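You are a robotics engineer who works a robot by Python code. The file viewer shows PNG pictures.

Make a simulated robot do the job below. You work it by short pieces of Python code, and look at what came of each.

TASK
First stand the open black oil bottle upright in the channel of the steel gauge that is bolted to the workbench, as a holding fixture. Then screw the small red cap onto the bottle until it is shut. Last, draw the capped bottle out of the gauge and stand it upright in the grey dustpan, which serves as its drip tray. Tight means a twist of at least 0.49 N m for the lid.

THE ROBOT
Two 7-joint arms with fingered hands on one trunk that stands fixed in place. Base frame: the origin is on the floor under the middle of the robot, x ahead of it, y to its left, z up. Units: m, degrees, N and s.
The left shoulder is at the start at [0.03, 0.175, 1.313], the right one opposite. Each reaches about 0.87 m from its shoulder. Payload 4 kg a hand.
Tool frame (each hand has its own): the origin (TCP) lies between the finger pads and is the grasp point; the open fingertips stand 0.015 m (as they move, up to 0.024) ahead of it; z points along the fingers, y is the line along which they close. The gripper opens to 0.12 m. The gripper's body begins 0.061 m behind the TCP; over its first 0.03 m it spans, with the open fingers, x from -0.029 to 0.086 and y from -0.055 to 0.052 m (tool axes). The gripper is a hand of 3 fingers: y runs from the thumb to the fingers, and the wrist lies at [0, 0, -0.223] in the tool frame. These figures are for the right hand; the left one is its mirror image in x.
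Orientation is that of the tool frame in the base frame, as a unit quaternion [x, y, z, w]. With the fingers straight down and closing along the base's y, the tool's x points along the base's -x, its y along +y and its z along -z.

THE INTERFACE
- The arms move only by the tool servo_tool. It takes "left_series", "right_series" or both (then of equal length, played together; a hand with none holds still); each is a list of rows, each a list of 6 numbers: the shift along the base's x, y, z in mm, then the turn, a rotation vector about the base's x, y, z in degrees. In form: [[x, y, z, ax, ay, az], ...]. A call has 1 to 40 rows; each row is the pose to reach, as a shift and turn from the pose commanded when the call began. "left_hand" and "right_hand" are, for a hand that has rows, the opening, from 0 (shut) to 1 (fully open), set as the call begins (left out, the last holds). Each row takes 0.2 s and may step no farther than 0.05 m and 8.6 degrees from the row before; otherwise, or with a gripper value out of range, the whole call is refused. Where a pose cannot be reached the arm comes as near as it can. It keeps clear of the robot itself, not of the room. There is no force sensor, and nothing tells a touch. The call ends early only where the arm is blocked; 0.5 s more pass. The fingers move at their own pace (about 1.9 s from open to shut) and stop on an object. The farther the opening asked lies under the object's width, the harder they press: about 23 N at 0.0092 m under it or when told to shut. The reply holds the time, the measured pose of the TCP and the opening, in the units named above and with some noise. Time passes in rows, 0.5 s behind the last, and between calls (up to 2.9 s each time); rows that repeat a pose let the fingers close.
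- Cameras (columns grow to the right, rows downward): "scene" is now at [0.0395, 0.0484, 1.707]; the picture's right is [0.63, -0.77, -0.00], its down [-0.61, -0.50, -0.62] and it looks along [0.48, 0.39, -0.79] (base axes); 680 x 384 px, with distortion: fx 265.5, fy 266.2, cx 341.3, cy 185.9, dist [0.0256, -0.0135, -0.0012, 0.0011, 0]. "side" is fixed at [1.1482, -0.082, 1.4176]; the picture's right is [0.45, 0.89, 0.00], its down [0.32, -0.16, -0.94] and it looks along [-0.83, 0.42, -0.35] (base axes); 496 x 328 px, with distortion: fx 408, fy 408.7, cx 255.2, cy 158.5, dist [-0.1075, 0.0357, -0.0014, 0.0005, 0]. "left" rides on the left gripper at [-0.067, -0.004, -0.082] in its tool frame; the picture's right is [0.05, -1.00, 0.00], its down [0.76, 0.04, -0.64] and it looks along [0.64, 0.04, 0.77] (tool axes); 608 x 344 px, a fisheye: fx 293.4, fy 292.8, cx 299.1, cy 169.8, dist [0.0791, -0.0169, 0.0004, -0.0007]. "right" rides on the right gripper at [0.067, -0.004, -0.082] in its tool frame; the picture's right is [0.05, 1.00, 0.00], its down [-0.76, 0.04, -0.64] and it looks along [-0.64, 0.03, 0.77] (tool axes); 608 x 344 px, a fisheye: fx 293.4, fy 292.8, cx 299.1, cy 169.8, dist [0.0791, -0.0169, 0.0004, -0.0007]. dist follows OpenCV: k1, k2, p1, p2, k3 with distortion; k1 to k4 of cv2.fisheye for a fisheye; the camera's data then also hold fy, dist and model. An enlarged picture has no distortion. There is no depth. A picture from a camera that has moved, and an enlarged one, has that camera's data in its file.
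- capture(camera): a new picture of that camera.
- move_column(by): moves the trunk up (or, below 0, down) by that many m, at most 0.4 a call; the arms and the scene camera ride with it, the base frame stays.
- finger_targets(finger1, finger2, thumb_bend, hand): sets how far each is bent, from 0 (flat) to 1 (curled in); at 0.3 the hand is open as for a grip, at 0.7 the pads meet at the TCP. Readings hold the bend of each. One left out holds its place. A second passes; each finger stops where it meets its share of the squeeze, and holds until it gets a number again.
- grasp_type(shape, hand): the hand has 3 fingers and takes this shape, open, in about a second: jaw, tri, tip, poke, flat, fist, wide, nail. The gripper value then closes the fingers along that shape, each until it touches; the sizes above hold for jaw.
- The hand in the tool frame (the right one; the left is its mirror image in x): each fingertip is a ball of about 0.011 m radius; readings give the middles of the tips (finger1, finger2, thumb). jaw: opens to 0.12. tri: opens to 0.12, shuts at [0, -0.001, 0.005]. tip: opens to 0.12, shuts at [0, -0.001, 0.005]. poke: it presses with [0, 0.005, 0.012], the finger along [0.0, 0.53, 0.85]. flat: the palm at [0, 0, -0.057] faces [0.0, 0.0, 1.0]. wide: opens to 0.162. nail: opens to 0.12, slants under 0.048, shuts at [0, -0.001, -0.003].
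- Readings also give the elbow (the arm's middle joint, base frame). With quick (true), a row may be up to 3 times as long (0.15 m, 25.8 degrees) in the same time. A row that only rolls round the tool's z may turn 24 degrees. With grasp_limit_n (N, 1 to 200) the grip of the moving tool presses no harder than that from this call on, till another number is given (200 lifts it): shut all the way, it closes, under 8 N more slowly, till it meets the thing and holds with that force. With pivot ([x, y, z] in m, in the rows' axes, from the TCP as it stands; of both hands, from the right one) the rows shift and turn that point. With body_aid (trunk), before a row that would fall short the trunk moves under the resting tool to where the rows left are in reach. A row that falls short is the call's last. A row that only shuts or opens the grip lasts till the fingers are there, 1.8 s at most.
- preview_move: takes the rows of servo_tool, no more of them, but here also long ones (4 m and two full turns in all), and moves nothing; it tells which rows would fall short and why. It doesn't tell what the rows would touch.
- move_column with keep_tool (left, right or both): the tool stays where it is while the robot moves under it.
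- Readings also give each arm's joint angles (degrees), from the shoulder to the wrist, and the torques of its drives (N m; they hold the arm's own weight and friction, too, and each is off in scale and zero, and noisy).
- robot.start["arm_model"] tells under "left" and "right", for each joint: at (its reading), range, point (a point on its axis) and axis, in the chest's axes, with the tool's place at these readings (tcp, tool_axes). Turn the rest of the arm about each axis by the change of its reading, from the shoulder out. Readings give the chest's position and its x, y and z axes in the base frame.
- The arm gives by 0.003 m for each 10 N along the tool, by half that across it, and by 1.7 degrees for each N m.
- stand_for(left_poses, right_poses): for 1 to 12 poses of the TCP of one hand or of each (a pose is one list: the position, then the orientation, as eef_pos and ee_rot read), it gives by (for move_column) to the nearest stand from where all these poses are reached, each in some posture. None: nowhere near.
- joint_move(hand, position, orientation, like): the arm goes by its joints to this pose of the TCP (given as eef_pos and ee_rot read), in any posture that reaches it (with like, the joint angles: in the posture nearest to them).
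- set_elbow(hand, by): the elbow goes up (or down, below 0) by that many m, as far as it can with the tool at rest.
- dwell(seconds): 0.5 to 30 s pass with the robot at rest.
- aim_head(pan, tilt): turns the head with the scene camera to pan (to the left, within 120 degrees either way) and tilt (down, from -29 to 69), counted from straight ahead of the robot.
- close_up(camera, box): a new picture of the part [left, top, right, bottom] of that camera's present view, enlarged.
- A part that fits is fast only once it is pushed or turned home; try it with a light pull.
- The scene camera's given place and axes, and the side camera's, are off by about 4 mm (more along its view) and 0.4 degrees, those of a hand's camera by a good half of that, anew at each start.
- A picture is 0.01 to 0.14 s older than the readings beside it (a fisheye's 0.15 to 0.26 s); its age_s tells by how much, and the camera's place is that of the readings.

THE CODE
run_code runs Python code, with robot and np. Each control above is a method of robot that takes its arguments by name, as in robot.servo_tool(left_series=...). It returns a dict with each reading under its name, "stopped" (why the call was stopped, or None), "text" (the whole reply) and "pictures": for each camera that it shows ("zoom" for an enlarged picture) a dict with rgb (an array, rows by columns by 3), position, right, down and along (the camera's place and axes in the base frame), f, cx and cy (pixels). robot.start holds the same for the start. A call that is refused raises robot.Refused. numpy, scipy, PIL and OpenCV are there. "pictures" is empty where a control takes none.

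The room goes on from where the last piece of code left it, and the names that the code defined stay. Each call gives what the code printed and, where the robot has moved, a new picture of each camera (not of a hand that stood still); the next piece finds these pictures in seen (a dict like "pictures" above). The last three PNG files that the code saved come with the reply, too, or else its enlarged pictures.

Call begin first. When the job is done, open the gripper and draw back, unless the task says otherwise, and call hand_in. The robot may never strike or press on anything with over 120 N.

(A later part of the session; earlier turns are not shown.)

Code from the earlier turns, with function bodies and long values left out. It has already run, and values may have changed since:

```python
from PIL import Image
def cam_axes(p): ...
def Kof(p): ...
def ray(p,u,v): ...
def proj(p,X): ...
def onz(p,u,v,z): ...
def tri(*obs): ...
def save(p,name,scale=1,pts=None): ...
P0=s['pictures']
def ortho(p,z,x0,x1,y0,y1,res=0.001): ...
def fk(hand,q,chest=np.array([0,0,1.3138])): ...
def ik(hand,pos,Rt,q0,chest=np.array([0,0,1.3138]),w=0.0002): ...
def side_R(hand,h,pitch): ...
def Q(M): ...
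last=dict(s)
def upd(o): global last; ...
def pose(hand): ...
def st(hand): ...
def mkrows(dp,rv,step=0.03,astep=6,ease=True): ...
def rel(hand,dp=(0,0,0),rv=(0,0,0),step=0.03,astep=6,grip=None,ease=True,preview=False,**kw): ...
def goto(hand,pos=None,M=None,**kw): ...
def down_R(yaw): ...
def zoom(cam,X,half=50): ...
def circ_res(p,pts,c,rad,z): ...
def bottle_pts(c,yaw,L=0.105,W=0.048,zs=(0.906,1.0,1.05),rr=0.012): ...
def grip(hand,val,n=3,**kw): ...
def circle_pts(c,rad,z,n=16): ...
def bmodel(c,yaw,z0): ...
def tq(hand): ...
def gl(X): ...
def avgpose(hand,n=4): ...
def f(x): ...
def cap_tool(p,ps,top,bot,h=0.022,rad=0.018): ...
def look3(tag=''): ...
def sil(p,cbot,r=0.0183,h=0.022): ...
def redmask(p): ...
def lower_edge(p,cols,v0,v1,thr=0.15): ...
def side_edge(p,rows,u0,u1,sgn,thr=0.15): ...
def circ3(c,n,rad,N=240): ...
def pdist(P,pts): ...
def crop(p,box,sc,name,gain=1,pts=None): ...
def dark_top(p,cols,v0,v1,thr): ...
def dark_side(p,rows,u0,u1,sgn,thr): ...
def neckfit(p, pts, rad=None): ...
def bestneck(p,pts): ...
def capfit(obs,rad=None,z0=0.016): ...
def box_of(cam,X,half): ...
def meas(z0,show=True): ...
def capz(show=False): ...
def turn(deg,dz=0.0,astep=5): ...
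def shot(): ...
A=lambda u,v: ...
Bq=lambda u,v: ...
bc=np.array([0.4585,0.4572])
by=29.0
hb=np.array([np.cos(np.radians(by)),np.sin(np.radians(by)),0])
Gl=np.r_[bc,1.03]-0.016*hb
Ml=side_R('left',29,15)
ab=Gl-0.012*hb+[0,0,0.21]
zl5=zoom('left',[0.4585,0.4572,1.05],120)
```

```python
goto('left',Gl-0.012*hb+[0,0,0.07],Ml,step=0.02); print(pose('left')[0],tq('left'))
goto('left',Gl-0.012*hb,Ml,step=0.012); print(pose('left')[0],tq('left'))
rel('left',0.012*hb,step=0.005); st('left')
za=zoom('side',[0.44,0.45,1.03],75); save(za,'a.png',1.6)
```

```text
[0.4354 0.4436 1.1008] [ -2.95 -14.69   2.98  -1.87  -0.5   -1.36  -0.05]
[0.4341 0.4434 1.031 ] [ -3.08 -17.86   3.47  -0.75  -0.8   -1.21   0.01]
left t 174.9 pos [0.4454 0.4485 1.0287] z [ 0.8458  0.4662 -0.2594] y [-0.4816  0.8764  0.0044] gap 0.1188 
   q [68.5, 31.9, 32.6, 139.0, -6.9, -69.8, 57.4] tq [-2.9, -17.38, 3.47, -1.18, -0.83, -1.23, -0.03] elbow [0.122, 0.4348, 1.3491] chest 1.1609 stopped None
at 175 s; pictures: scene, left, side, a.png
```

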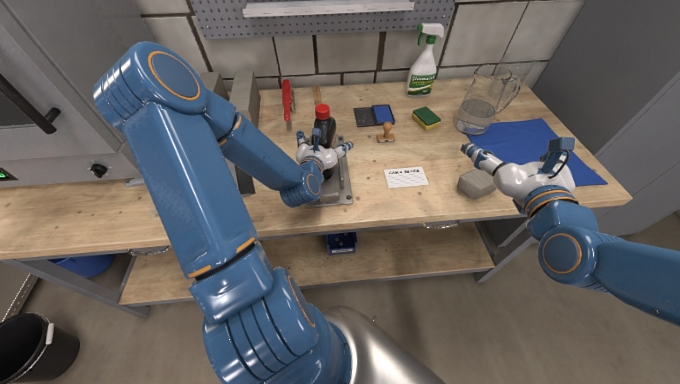

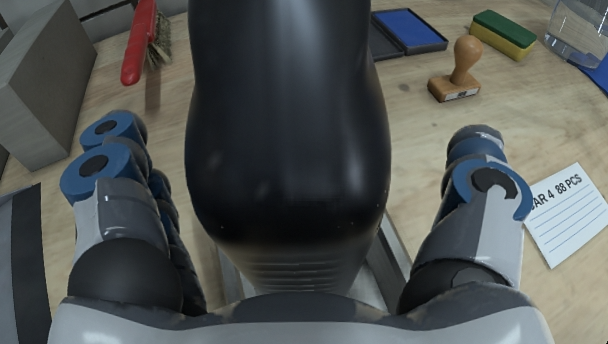

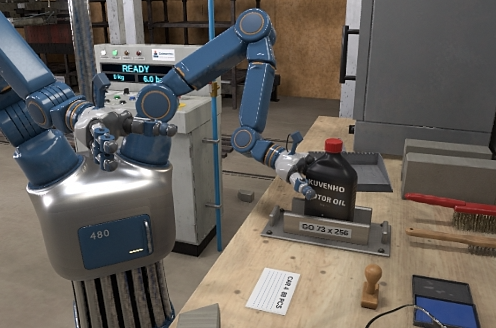

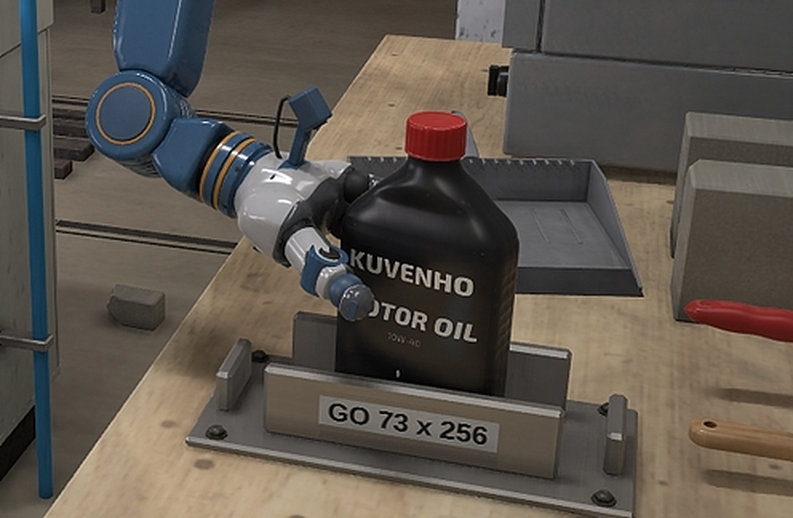

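```python
rel('left',0.002*hb)
grip('left',0.6,3); grip('left',0.0,6); st('left')
Pg,Mgl=pose('left'); ft=np.array(last['left_fingertips']); yoff=(ft[:2,1].mean()+ft[2,1])/2; print('yoff',yoff)
bT=Mgl.T@(np.r_[bc+0.001*hb[:2],0.910]-Pg); bT[1]=yoff; print('foot centre in tool',bT)
pv=Mgl@bT; pv[2]=0
rel('left',[0,0,0.006],[0,0,7],astep=2,pivot=pv.tolist()); print(pose('left')[0],tq('left'))
rel('left',[0,0,0.03],step=0.008); print(pose('left')[0],tq('left'))
rel('left',[0,0,0.06],step=0.012); st('left')
p,M=pose('left'); ftc=p+M@bT
za=zoom('side',ftc+[0,0,0.08],80); save(za,'a.png',1.6,bmodel(ftc,36,ftc[2]))
```

```text
left gap 0.0711 bend [0.46, 0.46, 0.46] tips [[-0.0151, 0.0463, 0.0043], [0.015, 0.0465, 0.0046], [0.0003, -0.0484, 0.0026]] stopped None
left gap 0.0512 bend [0.52, 0.52, 0.53] tips [[-0.0155, 0.0373, 0.0051], [0.0158, 0.0371, 0.005], [-0.0001, -0.0362, 0.003]] stopped None
left t 179.6 pos [0.4463 0.4502 1.0282] z [ 0.8458  0.4662 -0.2594] y [-0.4816  0.8764  0.0044] gap 0.0512 
   q [68.5, 32.0, 32.5, 138.6, -6.9, -69.6, 57.4] tq [-3.68, -17.21, 3.73, -0.44, -0.97, -0.79, -0.03] elbow [0.1244, 0.4364, 1.3508] chest 1.1609 stopped None
yoff 0.000499999999999997
foot centre in tool [0.1102 0.0005 0.0452]
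[0.4459 0.4494 1.0337] [ -4.49 -22.39   5.52  -2.05  -2.26  -3.02   0.06]
[0.4452 0.4484 1.0649] [ -4.7  -22.38   5.39  -2.75  -1.97  -3.     0.02]
left t 185.0 pos [0.4463 0.4484 1.1249] z [ 0.784   0.5629 -0.2616] y [-0.5819  0.8133  0.006 ] gap 0.0512 
   q [64.9, 12.6, 39.1, 140.8, 14.1, -60.1, 58.9] tq [-4.18, -19.76, 4.49, -4.39, -1.74, -3.08, 0.04] elbow [0.0885, 0.3584, 1.4358] chest 1.1611 stopped None
at 185 s; pictures: scene, left, side, a.png
```

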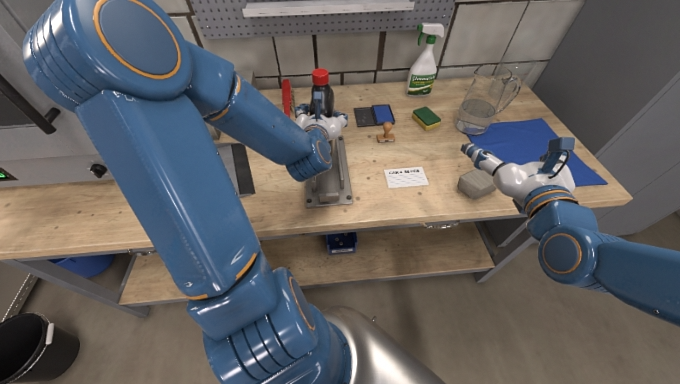

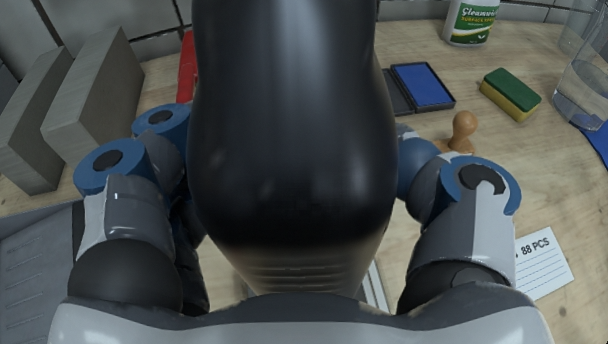

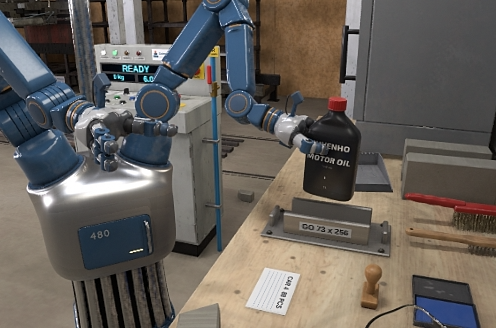

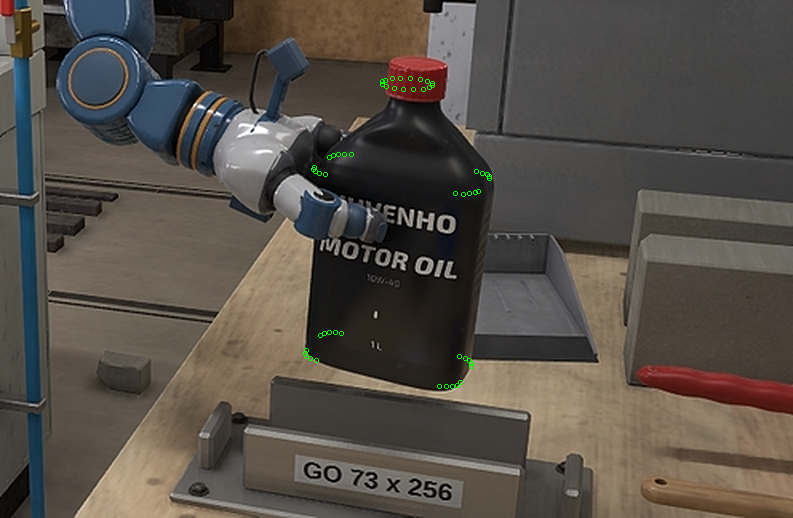

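```python
Mp=side_R('left',60.3,14)
pc=np.array([0.195,0.725,1.005])
Tp=pc-Mp@bT; print(Tp)
print(goto('left',Tp,Mp,preview=True)); print(goto('left',Tp-[0,0,0.105],Mp,preview=True))
goto('left',Tp,Mp,step=0.016); st('left')
goto('left',Tp-[0,0,0.07],Mp,step=0.012); st('left')
p,M=pose('left'); ftc=p+M@bT; print(ftc)
za=zoom('side',ftc+[0,0,0.08],60); save(za,'a.png',1.8,np.r_[bmodel(ftc,60,ftc[2]),bottle_pts(ftc,60,0.112,0.054,zs=(0.905,))])
zb_=zoom('scene',ftc+[0,0,0.03],75); save(zb_,'b.png',1.4,bottle_pts(ftc,60,0.112,0.054,zs=(0.905,)))
```

```text
[0.1869 0.7098 1.1229]
every row is in reach
left fingertips at the last pose, as now bent (base frame): [[0.159, 0.736, 1.136], [0.156, 0.73, 1.107], [0.22, 0.695, 1.123]]
every row is in reach
left fingertips at the last pose, as now bent (base frame): [[0.159, 0.736, 1.031], [0.156, 0.73, 1.002], [0.22, 0.695, 1.018]]
left t 191.7 pos [0.186  0.7113 1.1228] z [ 0.485   0.8419 -0.2365] y [-0.8674  0.4976 -0.0076] gap 0.0512 
   q [100.0, 8.4, 19.8, 126.9, -25.7, -50.8, 95.7] tq [-0.51, -22.96, 1.55, -5.14, 0.26, -3.62, 0.01] elbow [0.0274, 0.3644, 1.4398] chest 1.1608 stopped None
left t 193.6 pos [0.1882 0.7076 1.0527] z [ 0.4763  0.8452 -0.2427] y [-0.871   0.4914  0.002 ] gap 0.0512 
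   q [97.3, 20.3, 18.1, 126.7, -22.1, -59.6, 86.5] tq [-0.63, -26.2, 2.43, -3.97, -0.26, -3.63, 0.0] elbow [0.0213, 0.4151, 1.3939] chest 1.1611 stopped None
[0.196  0.7229 0.9348]
at 194 s; pictures: scene, left, side, a.png, b.png
```

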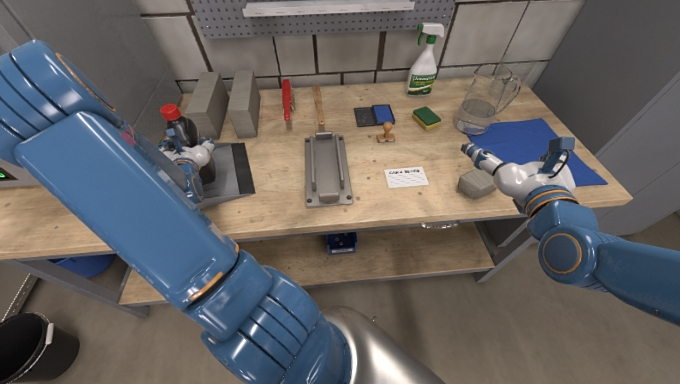

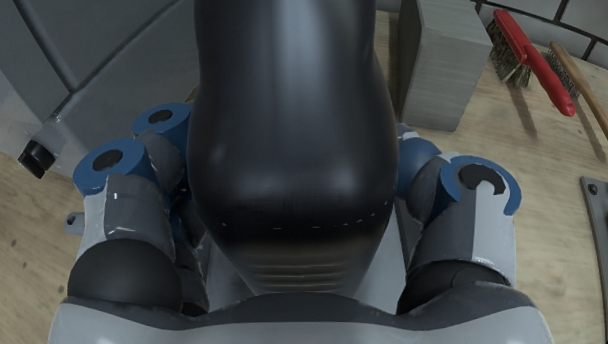

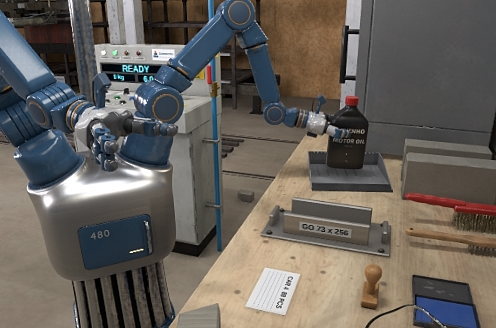

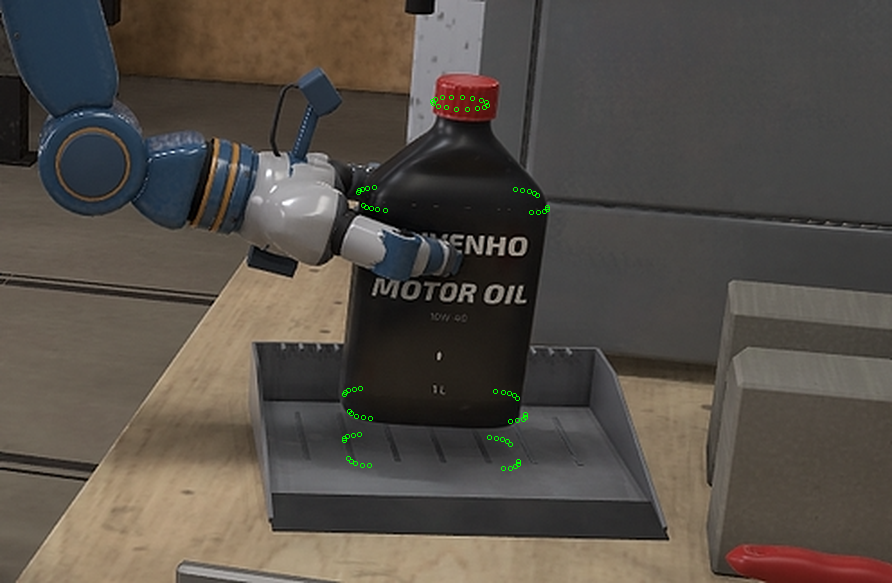

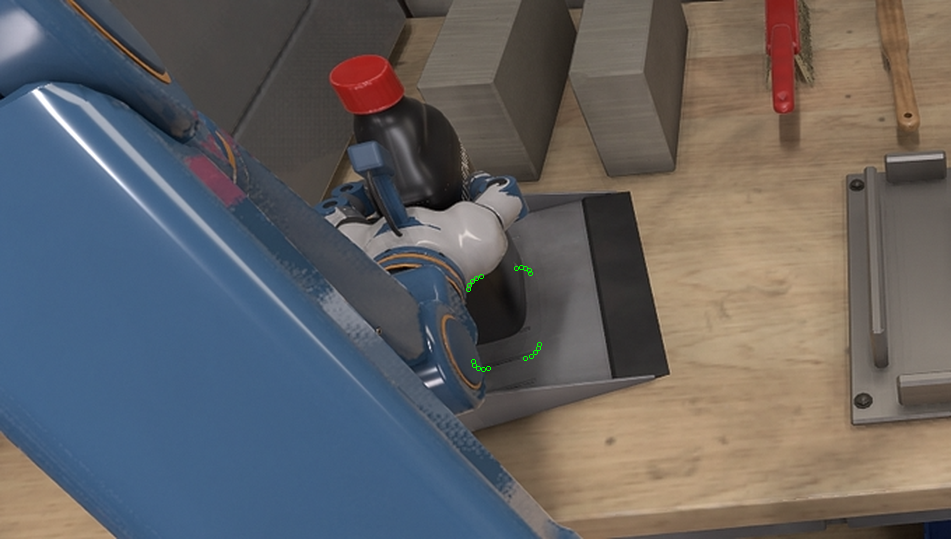

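```python
p,M=pose('left'); 
rel('left',[0,0,-0.018],(-1.0*M[:,1]).tolist(),step=0.005,pivot=(M@bT).tolist()); p,M=pose('left'); print(p+M@bT,M[:,2],tq('left'))
for i in range(12):
    rel('left',[0,0,-0.002]); p,M=pose('left'); print(p+M@bT,tq('left'))
    if tq('left')[5]>-1.9: break
ftc=p+M@bT
za=zoom('side',ftc+[0,0,0.09],60); save(za,'a.png',1.8,bmodel(ftc,60,ftc[2]))
```

```text
[0.1946 0.724  0.9167] [ 0.4745  0.8501 -0.2282] [ -0.8  -26.75   2.81  -3.61  -0.3   -3.58   0.01]
[0.1937 0.7253 0.9151] [ -0.65 -26.05   2.51  -3.87  -0.36  -3.73  -0.03]
[0.1949 0.724  0.9134] [ -0.74 -26.4    2.64  -3.61  -0.31  -3.63   0.  ]
[0.1943 0.7246 0.9104] [ -0.78 -26.93   2.72  -3.83  -0.34  -3.6    0.05]
[0.1947 0.7244 0.9091] [ -0.61 -26.44   2.7   -3.77  -0.41  -3.75  -0.03]
[0.195  0.7233 0.9076] [  0.07 -24.37   2.22  -3.41  -0.38  -3.13   0.02]
[0.196  0.724  0.9066] [  0.08 -22.7    1.94  -3.16  -0.31  -2.43  -0.08]
[0.1968 0.724  0.9061] [ -0.2  -18.9    1.36  -1.84  -0.1   -1.17  -0.23]
at 199 s; pictures: scene, left, side, a.png
```

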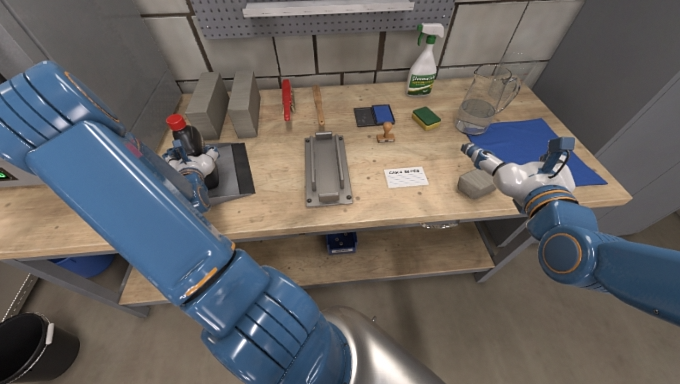

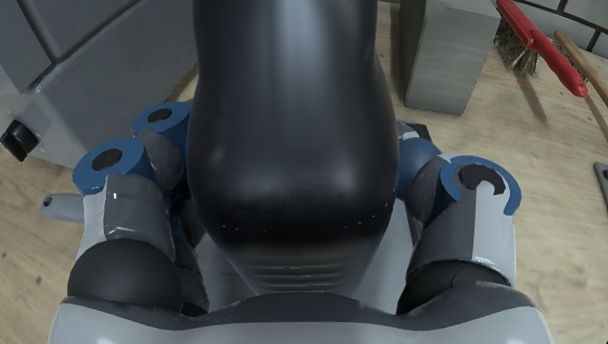

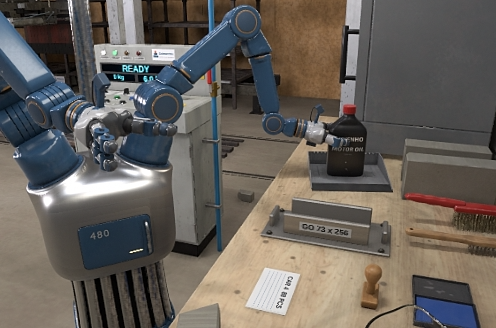

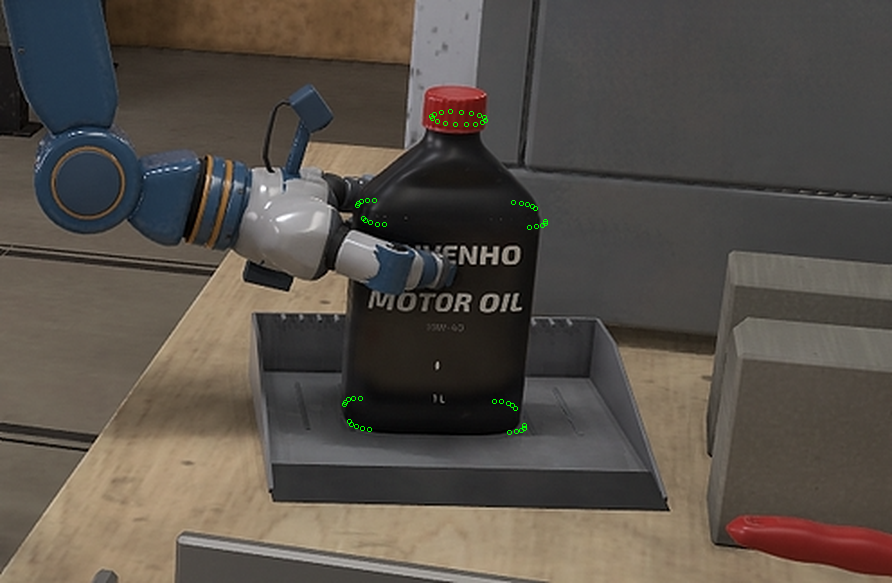

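```python
grip('left',0.48,3); grip('left',0.65,3); grip('left',1.0,4)
hp=np.array([np.cos(np.radians(60.5)),np.sin(np.radians(60.5)),0])
print(rel('left',-0.05*hp+[0,0,0.015],preview=True))
print(rel('left',-0.05*hp+[0,0,0.22],preview=True))
rel('left',-0.05*hp+[0,0,0.015],step=0.012); st('left')
```

```text
left gap 0.0567 bend [0.5, 0.5, 0.52] tips [[-0.0156, 0.0401, 0.0043], [0.0152, 0.0405, 0.0051], [-0.0003, -0.0394, 0.0034]] stopped None
left gap 0.0774 bend [0.44, 0.44, 0.45] tips [[-0.0153, 0.0501, 0.0047], [0.0154, 0.0499, 0.0051], [0.0004, -0.0513, 0.0027]] stopped None
left gap 0.12 bend [0.29, 0.29, 0.3] tips [[-0.0153, 0.0706, 0.0053], [0.0147, 0.0711, 0.0047], [0.0002, -0.0715, 0.0029]] stopped None
every row is in reach
left fingertips at the last pose, as now bent (base frame): [[0.105, 0.706, 1.05], [0.101, 0.7, 1.02], [0.226, 0.631, 1.035]]
every row is in reach
left fingertips at the last pose, as now bent (base frame): [[0.105, 0.706, 1.255], [0.101, 0.7, 1.225], [0.226, 0.631, 1.24]]
left t 205.5 pos [0.1627 0.6637 1.0363] z [ 0.4768  0.85   -0.2239] y [-0.8717  0.49    0.0041] gap 0.1197 
   q [99.4, 21.4, 15.8, 135.6, -25.0, -70.6, 84.6] tq [0.31, -18.53, 0.97, -1.5, -0.11, -1.47, -0.03] elbow [0.0165, 0.4194, 1.3895] chest 1.1612 stopped None
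at 206 s; pictures: scene, left, side
```

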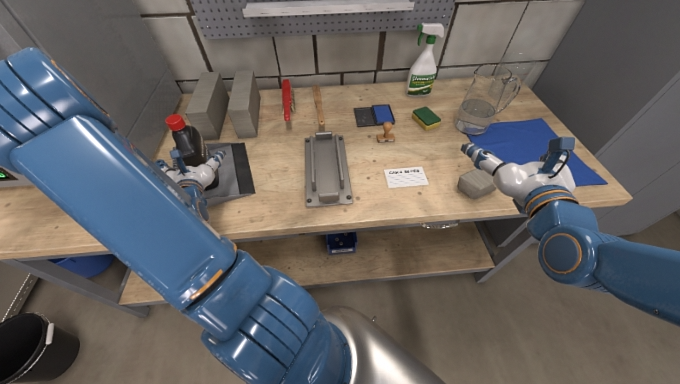

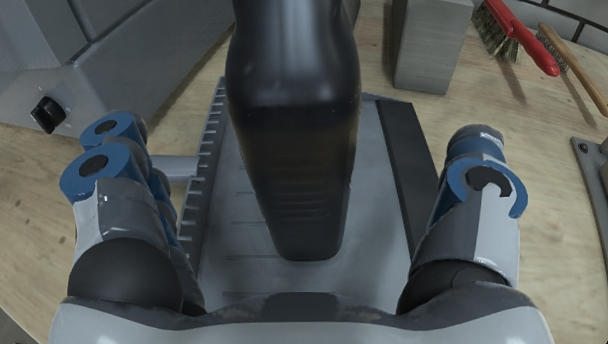

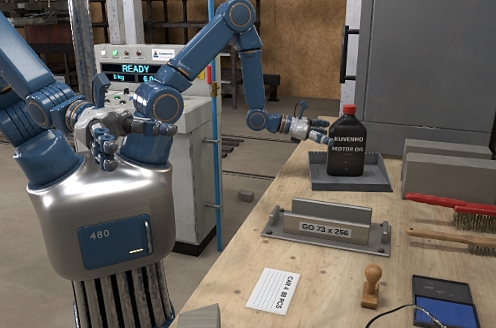

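```python
rel('left',[0,0,0.21],step=0.02); st('left')
zfin=zoom('left',[0.195,0.725,1.05],110)
upd(robot.move_column(by=1.3138-last['chest position'][2])); upd(robot.dwell(seconds=3))
ps_=robot.capture(camera='side')['pictures']['side']; pc_=robot.capture(camera='scene')['pictures']['scene']
Image.fromarray(np.concatenate([P0['side']['rgb'],ps_['rgb']],1)).resize((1488,492),Image.LANCZOS).save('a.png')
Image.fromarray(np.concatenate([P0['scene']['rgb'][50:270,160:620],pc_['rgb'][50:270,160:620]],0)).resize((920,880),Image.LANCZOS).save('b.png')
za=zoom('side',[0.195,0.725,1.01],55); save(za,'c.png',1.8)
```

```text
left t 208.8 pos [0.1632 0.6631 1.2471] z [ 0.4768  0.85   -0.2239] y [-0.8717  0.49    0.0041] gap 0.1196 
   q [100.3, -16.4, 13.6, 131.5, -41.5, -40.3, 120.5] tq [-0.23, -11.41, -0.4, -4.13, 0.54, -1.19, 0.01] elbow [0.0491, 0.2325, 1.4899] chest 1.1611 stopped None
at 214 s; pictures: scene, right, left, side, a.png, b.png, c.png
```

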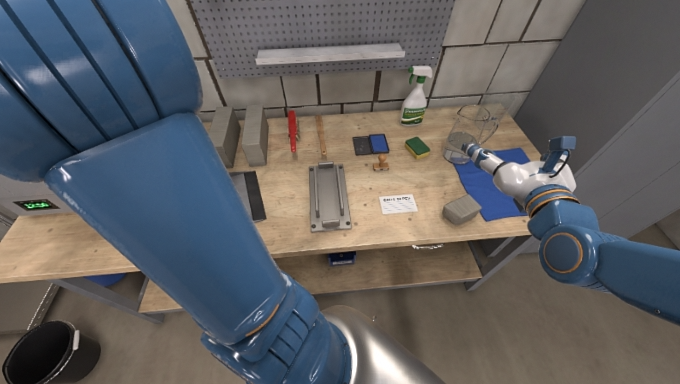

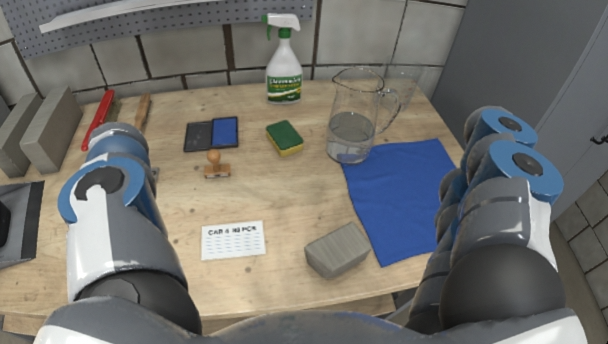

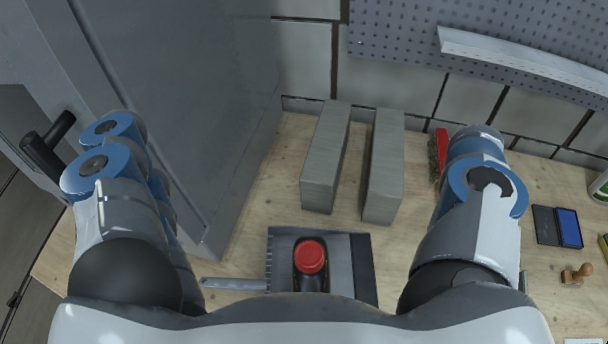

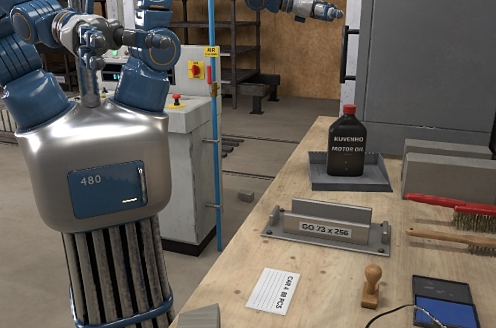

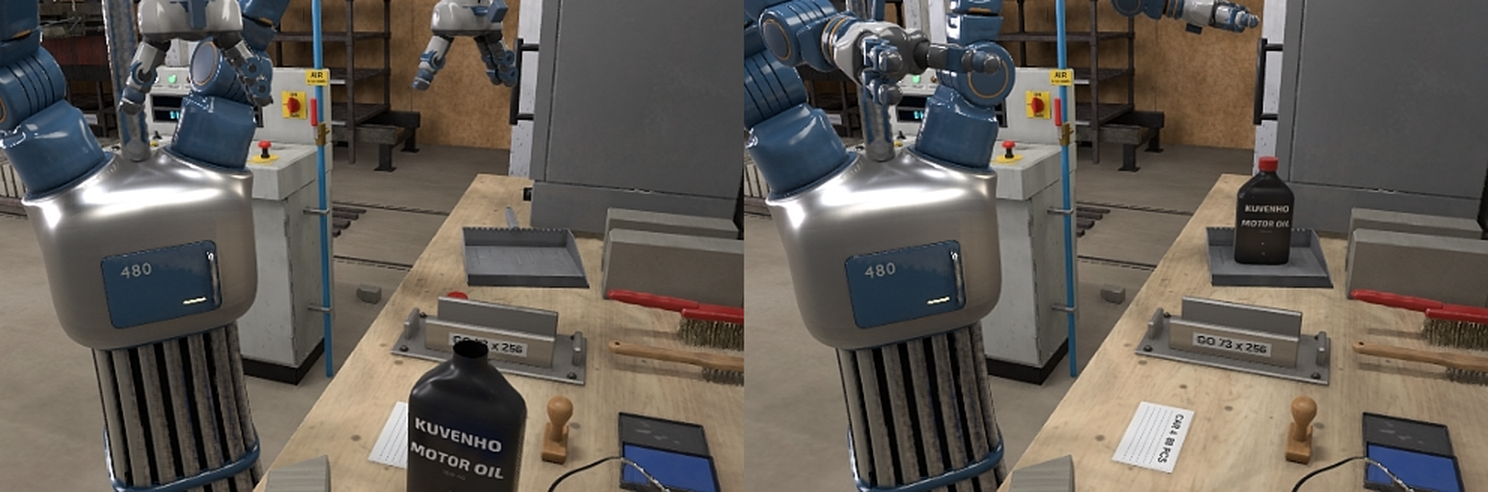

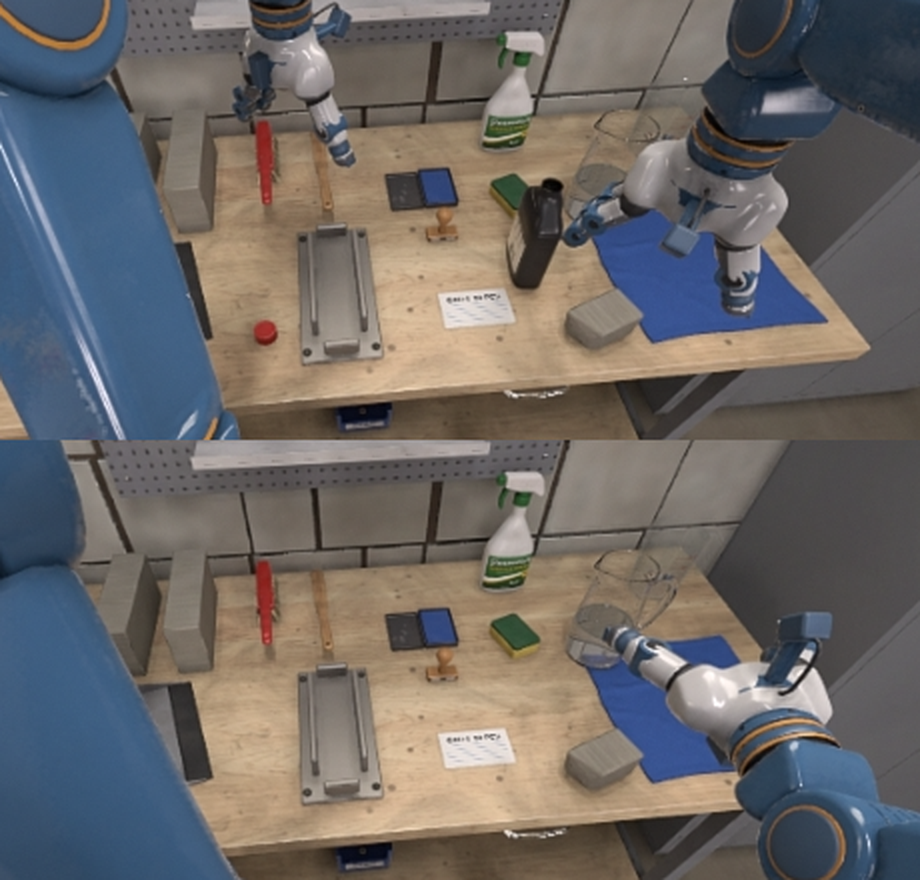

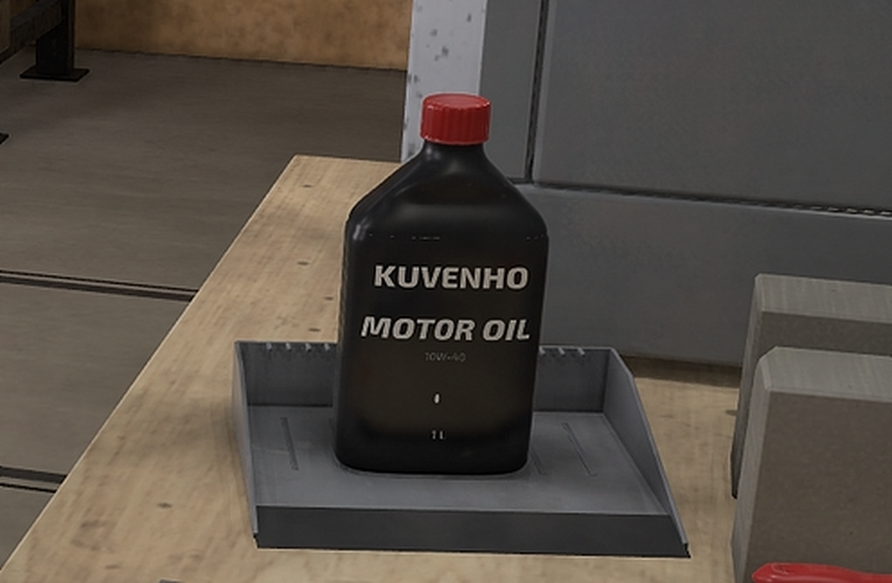

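Request:
hand_in()

```text
Handed in.
```

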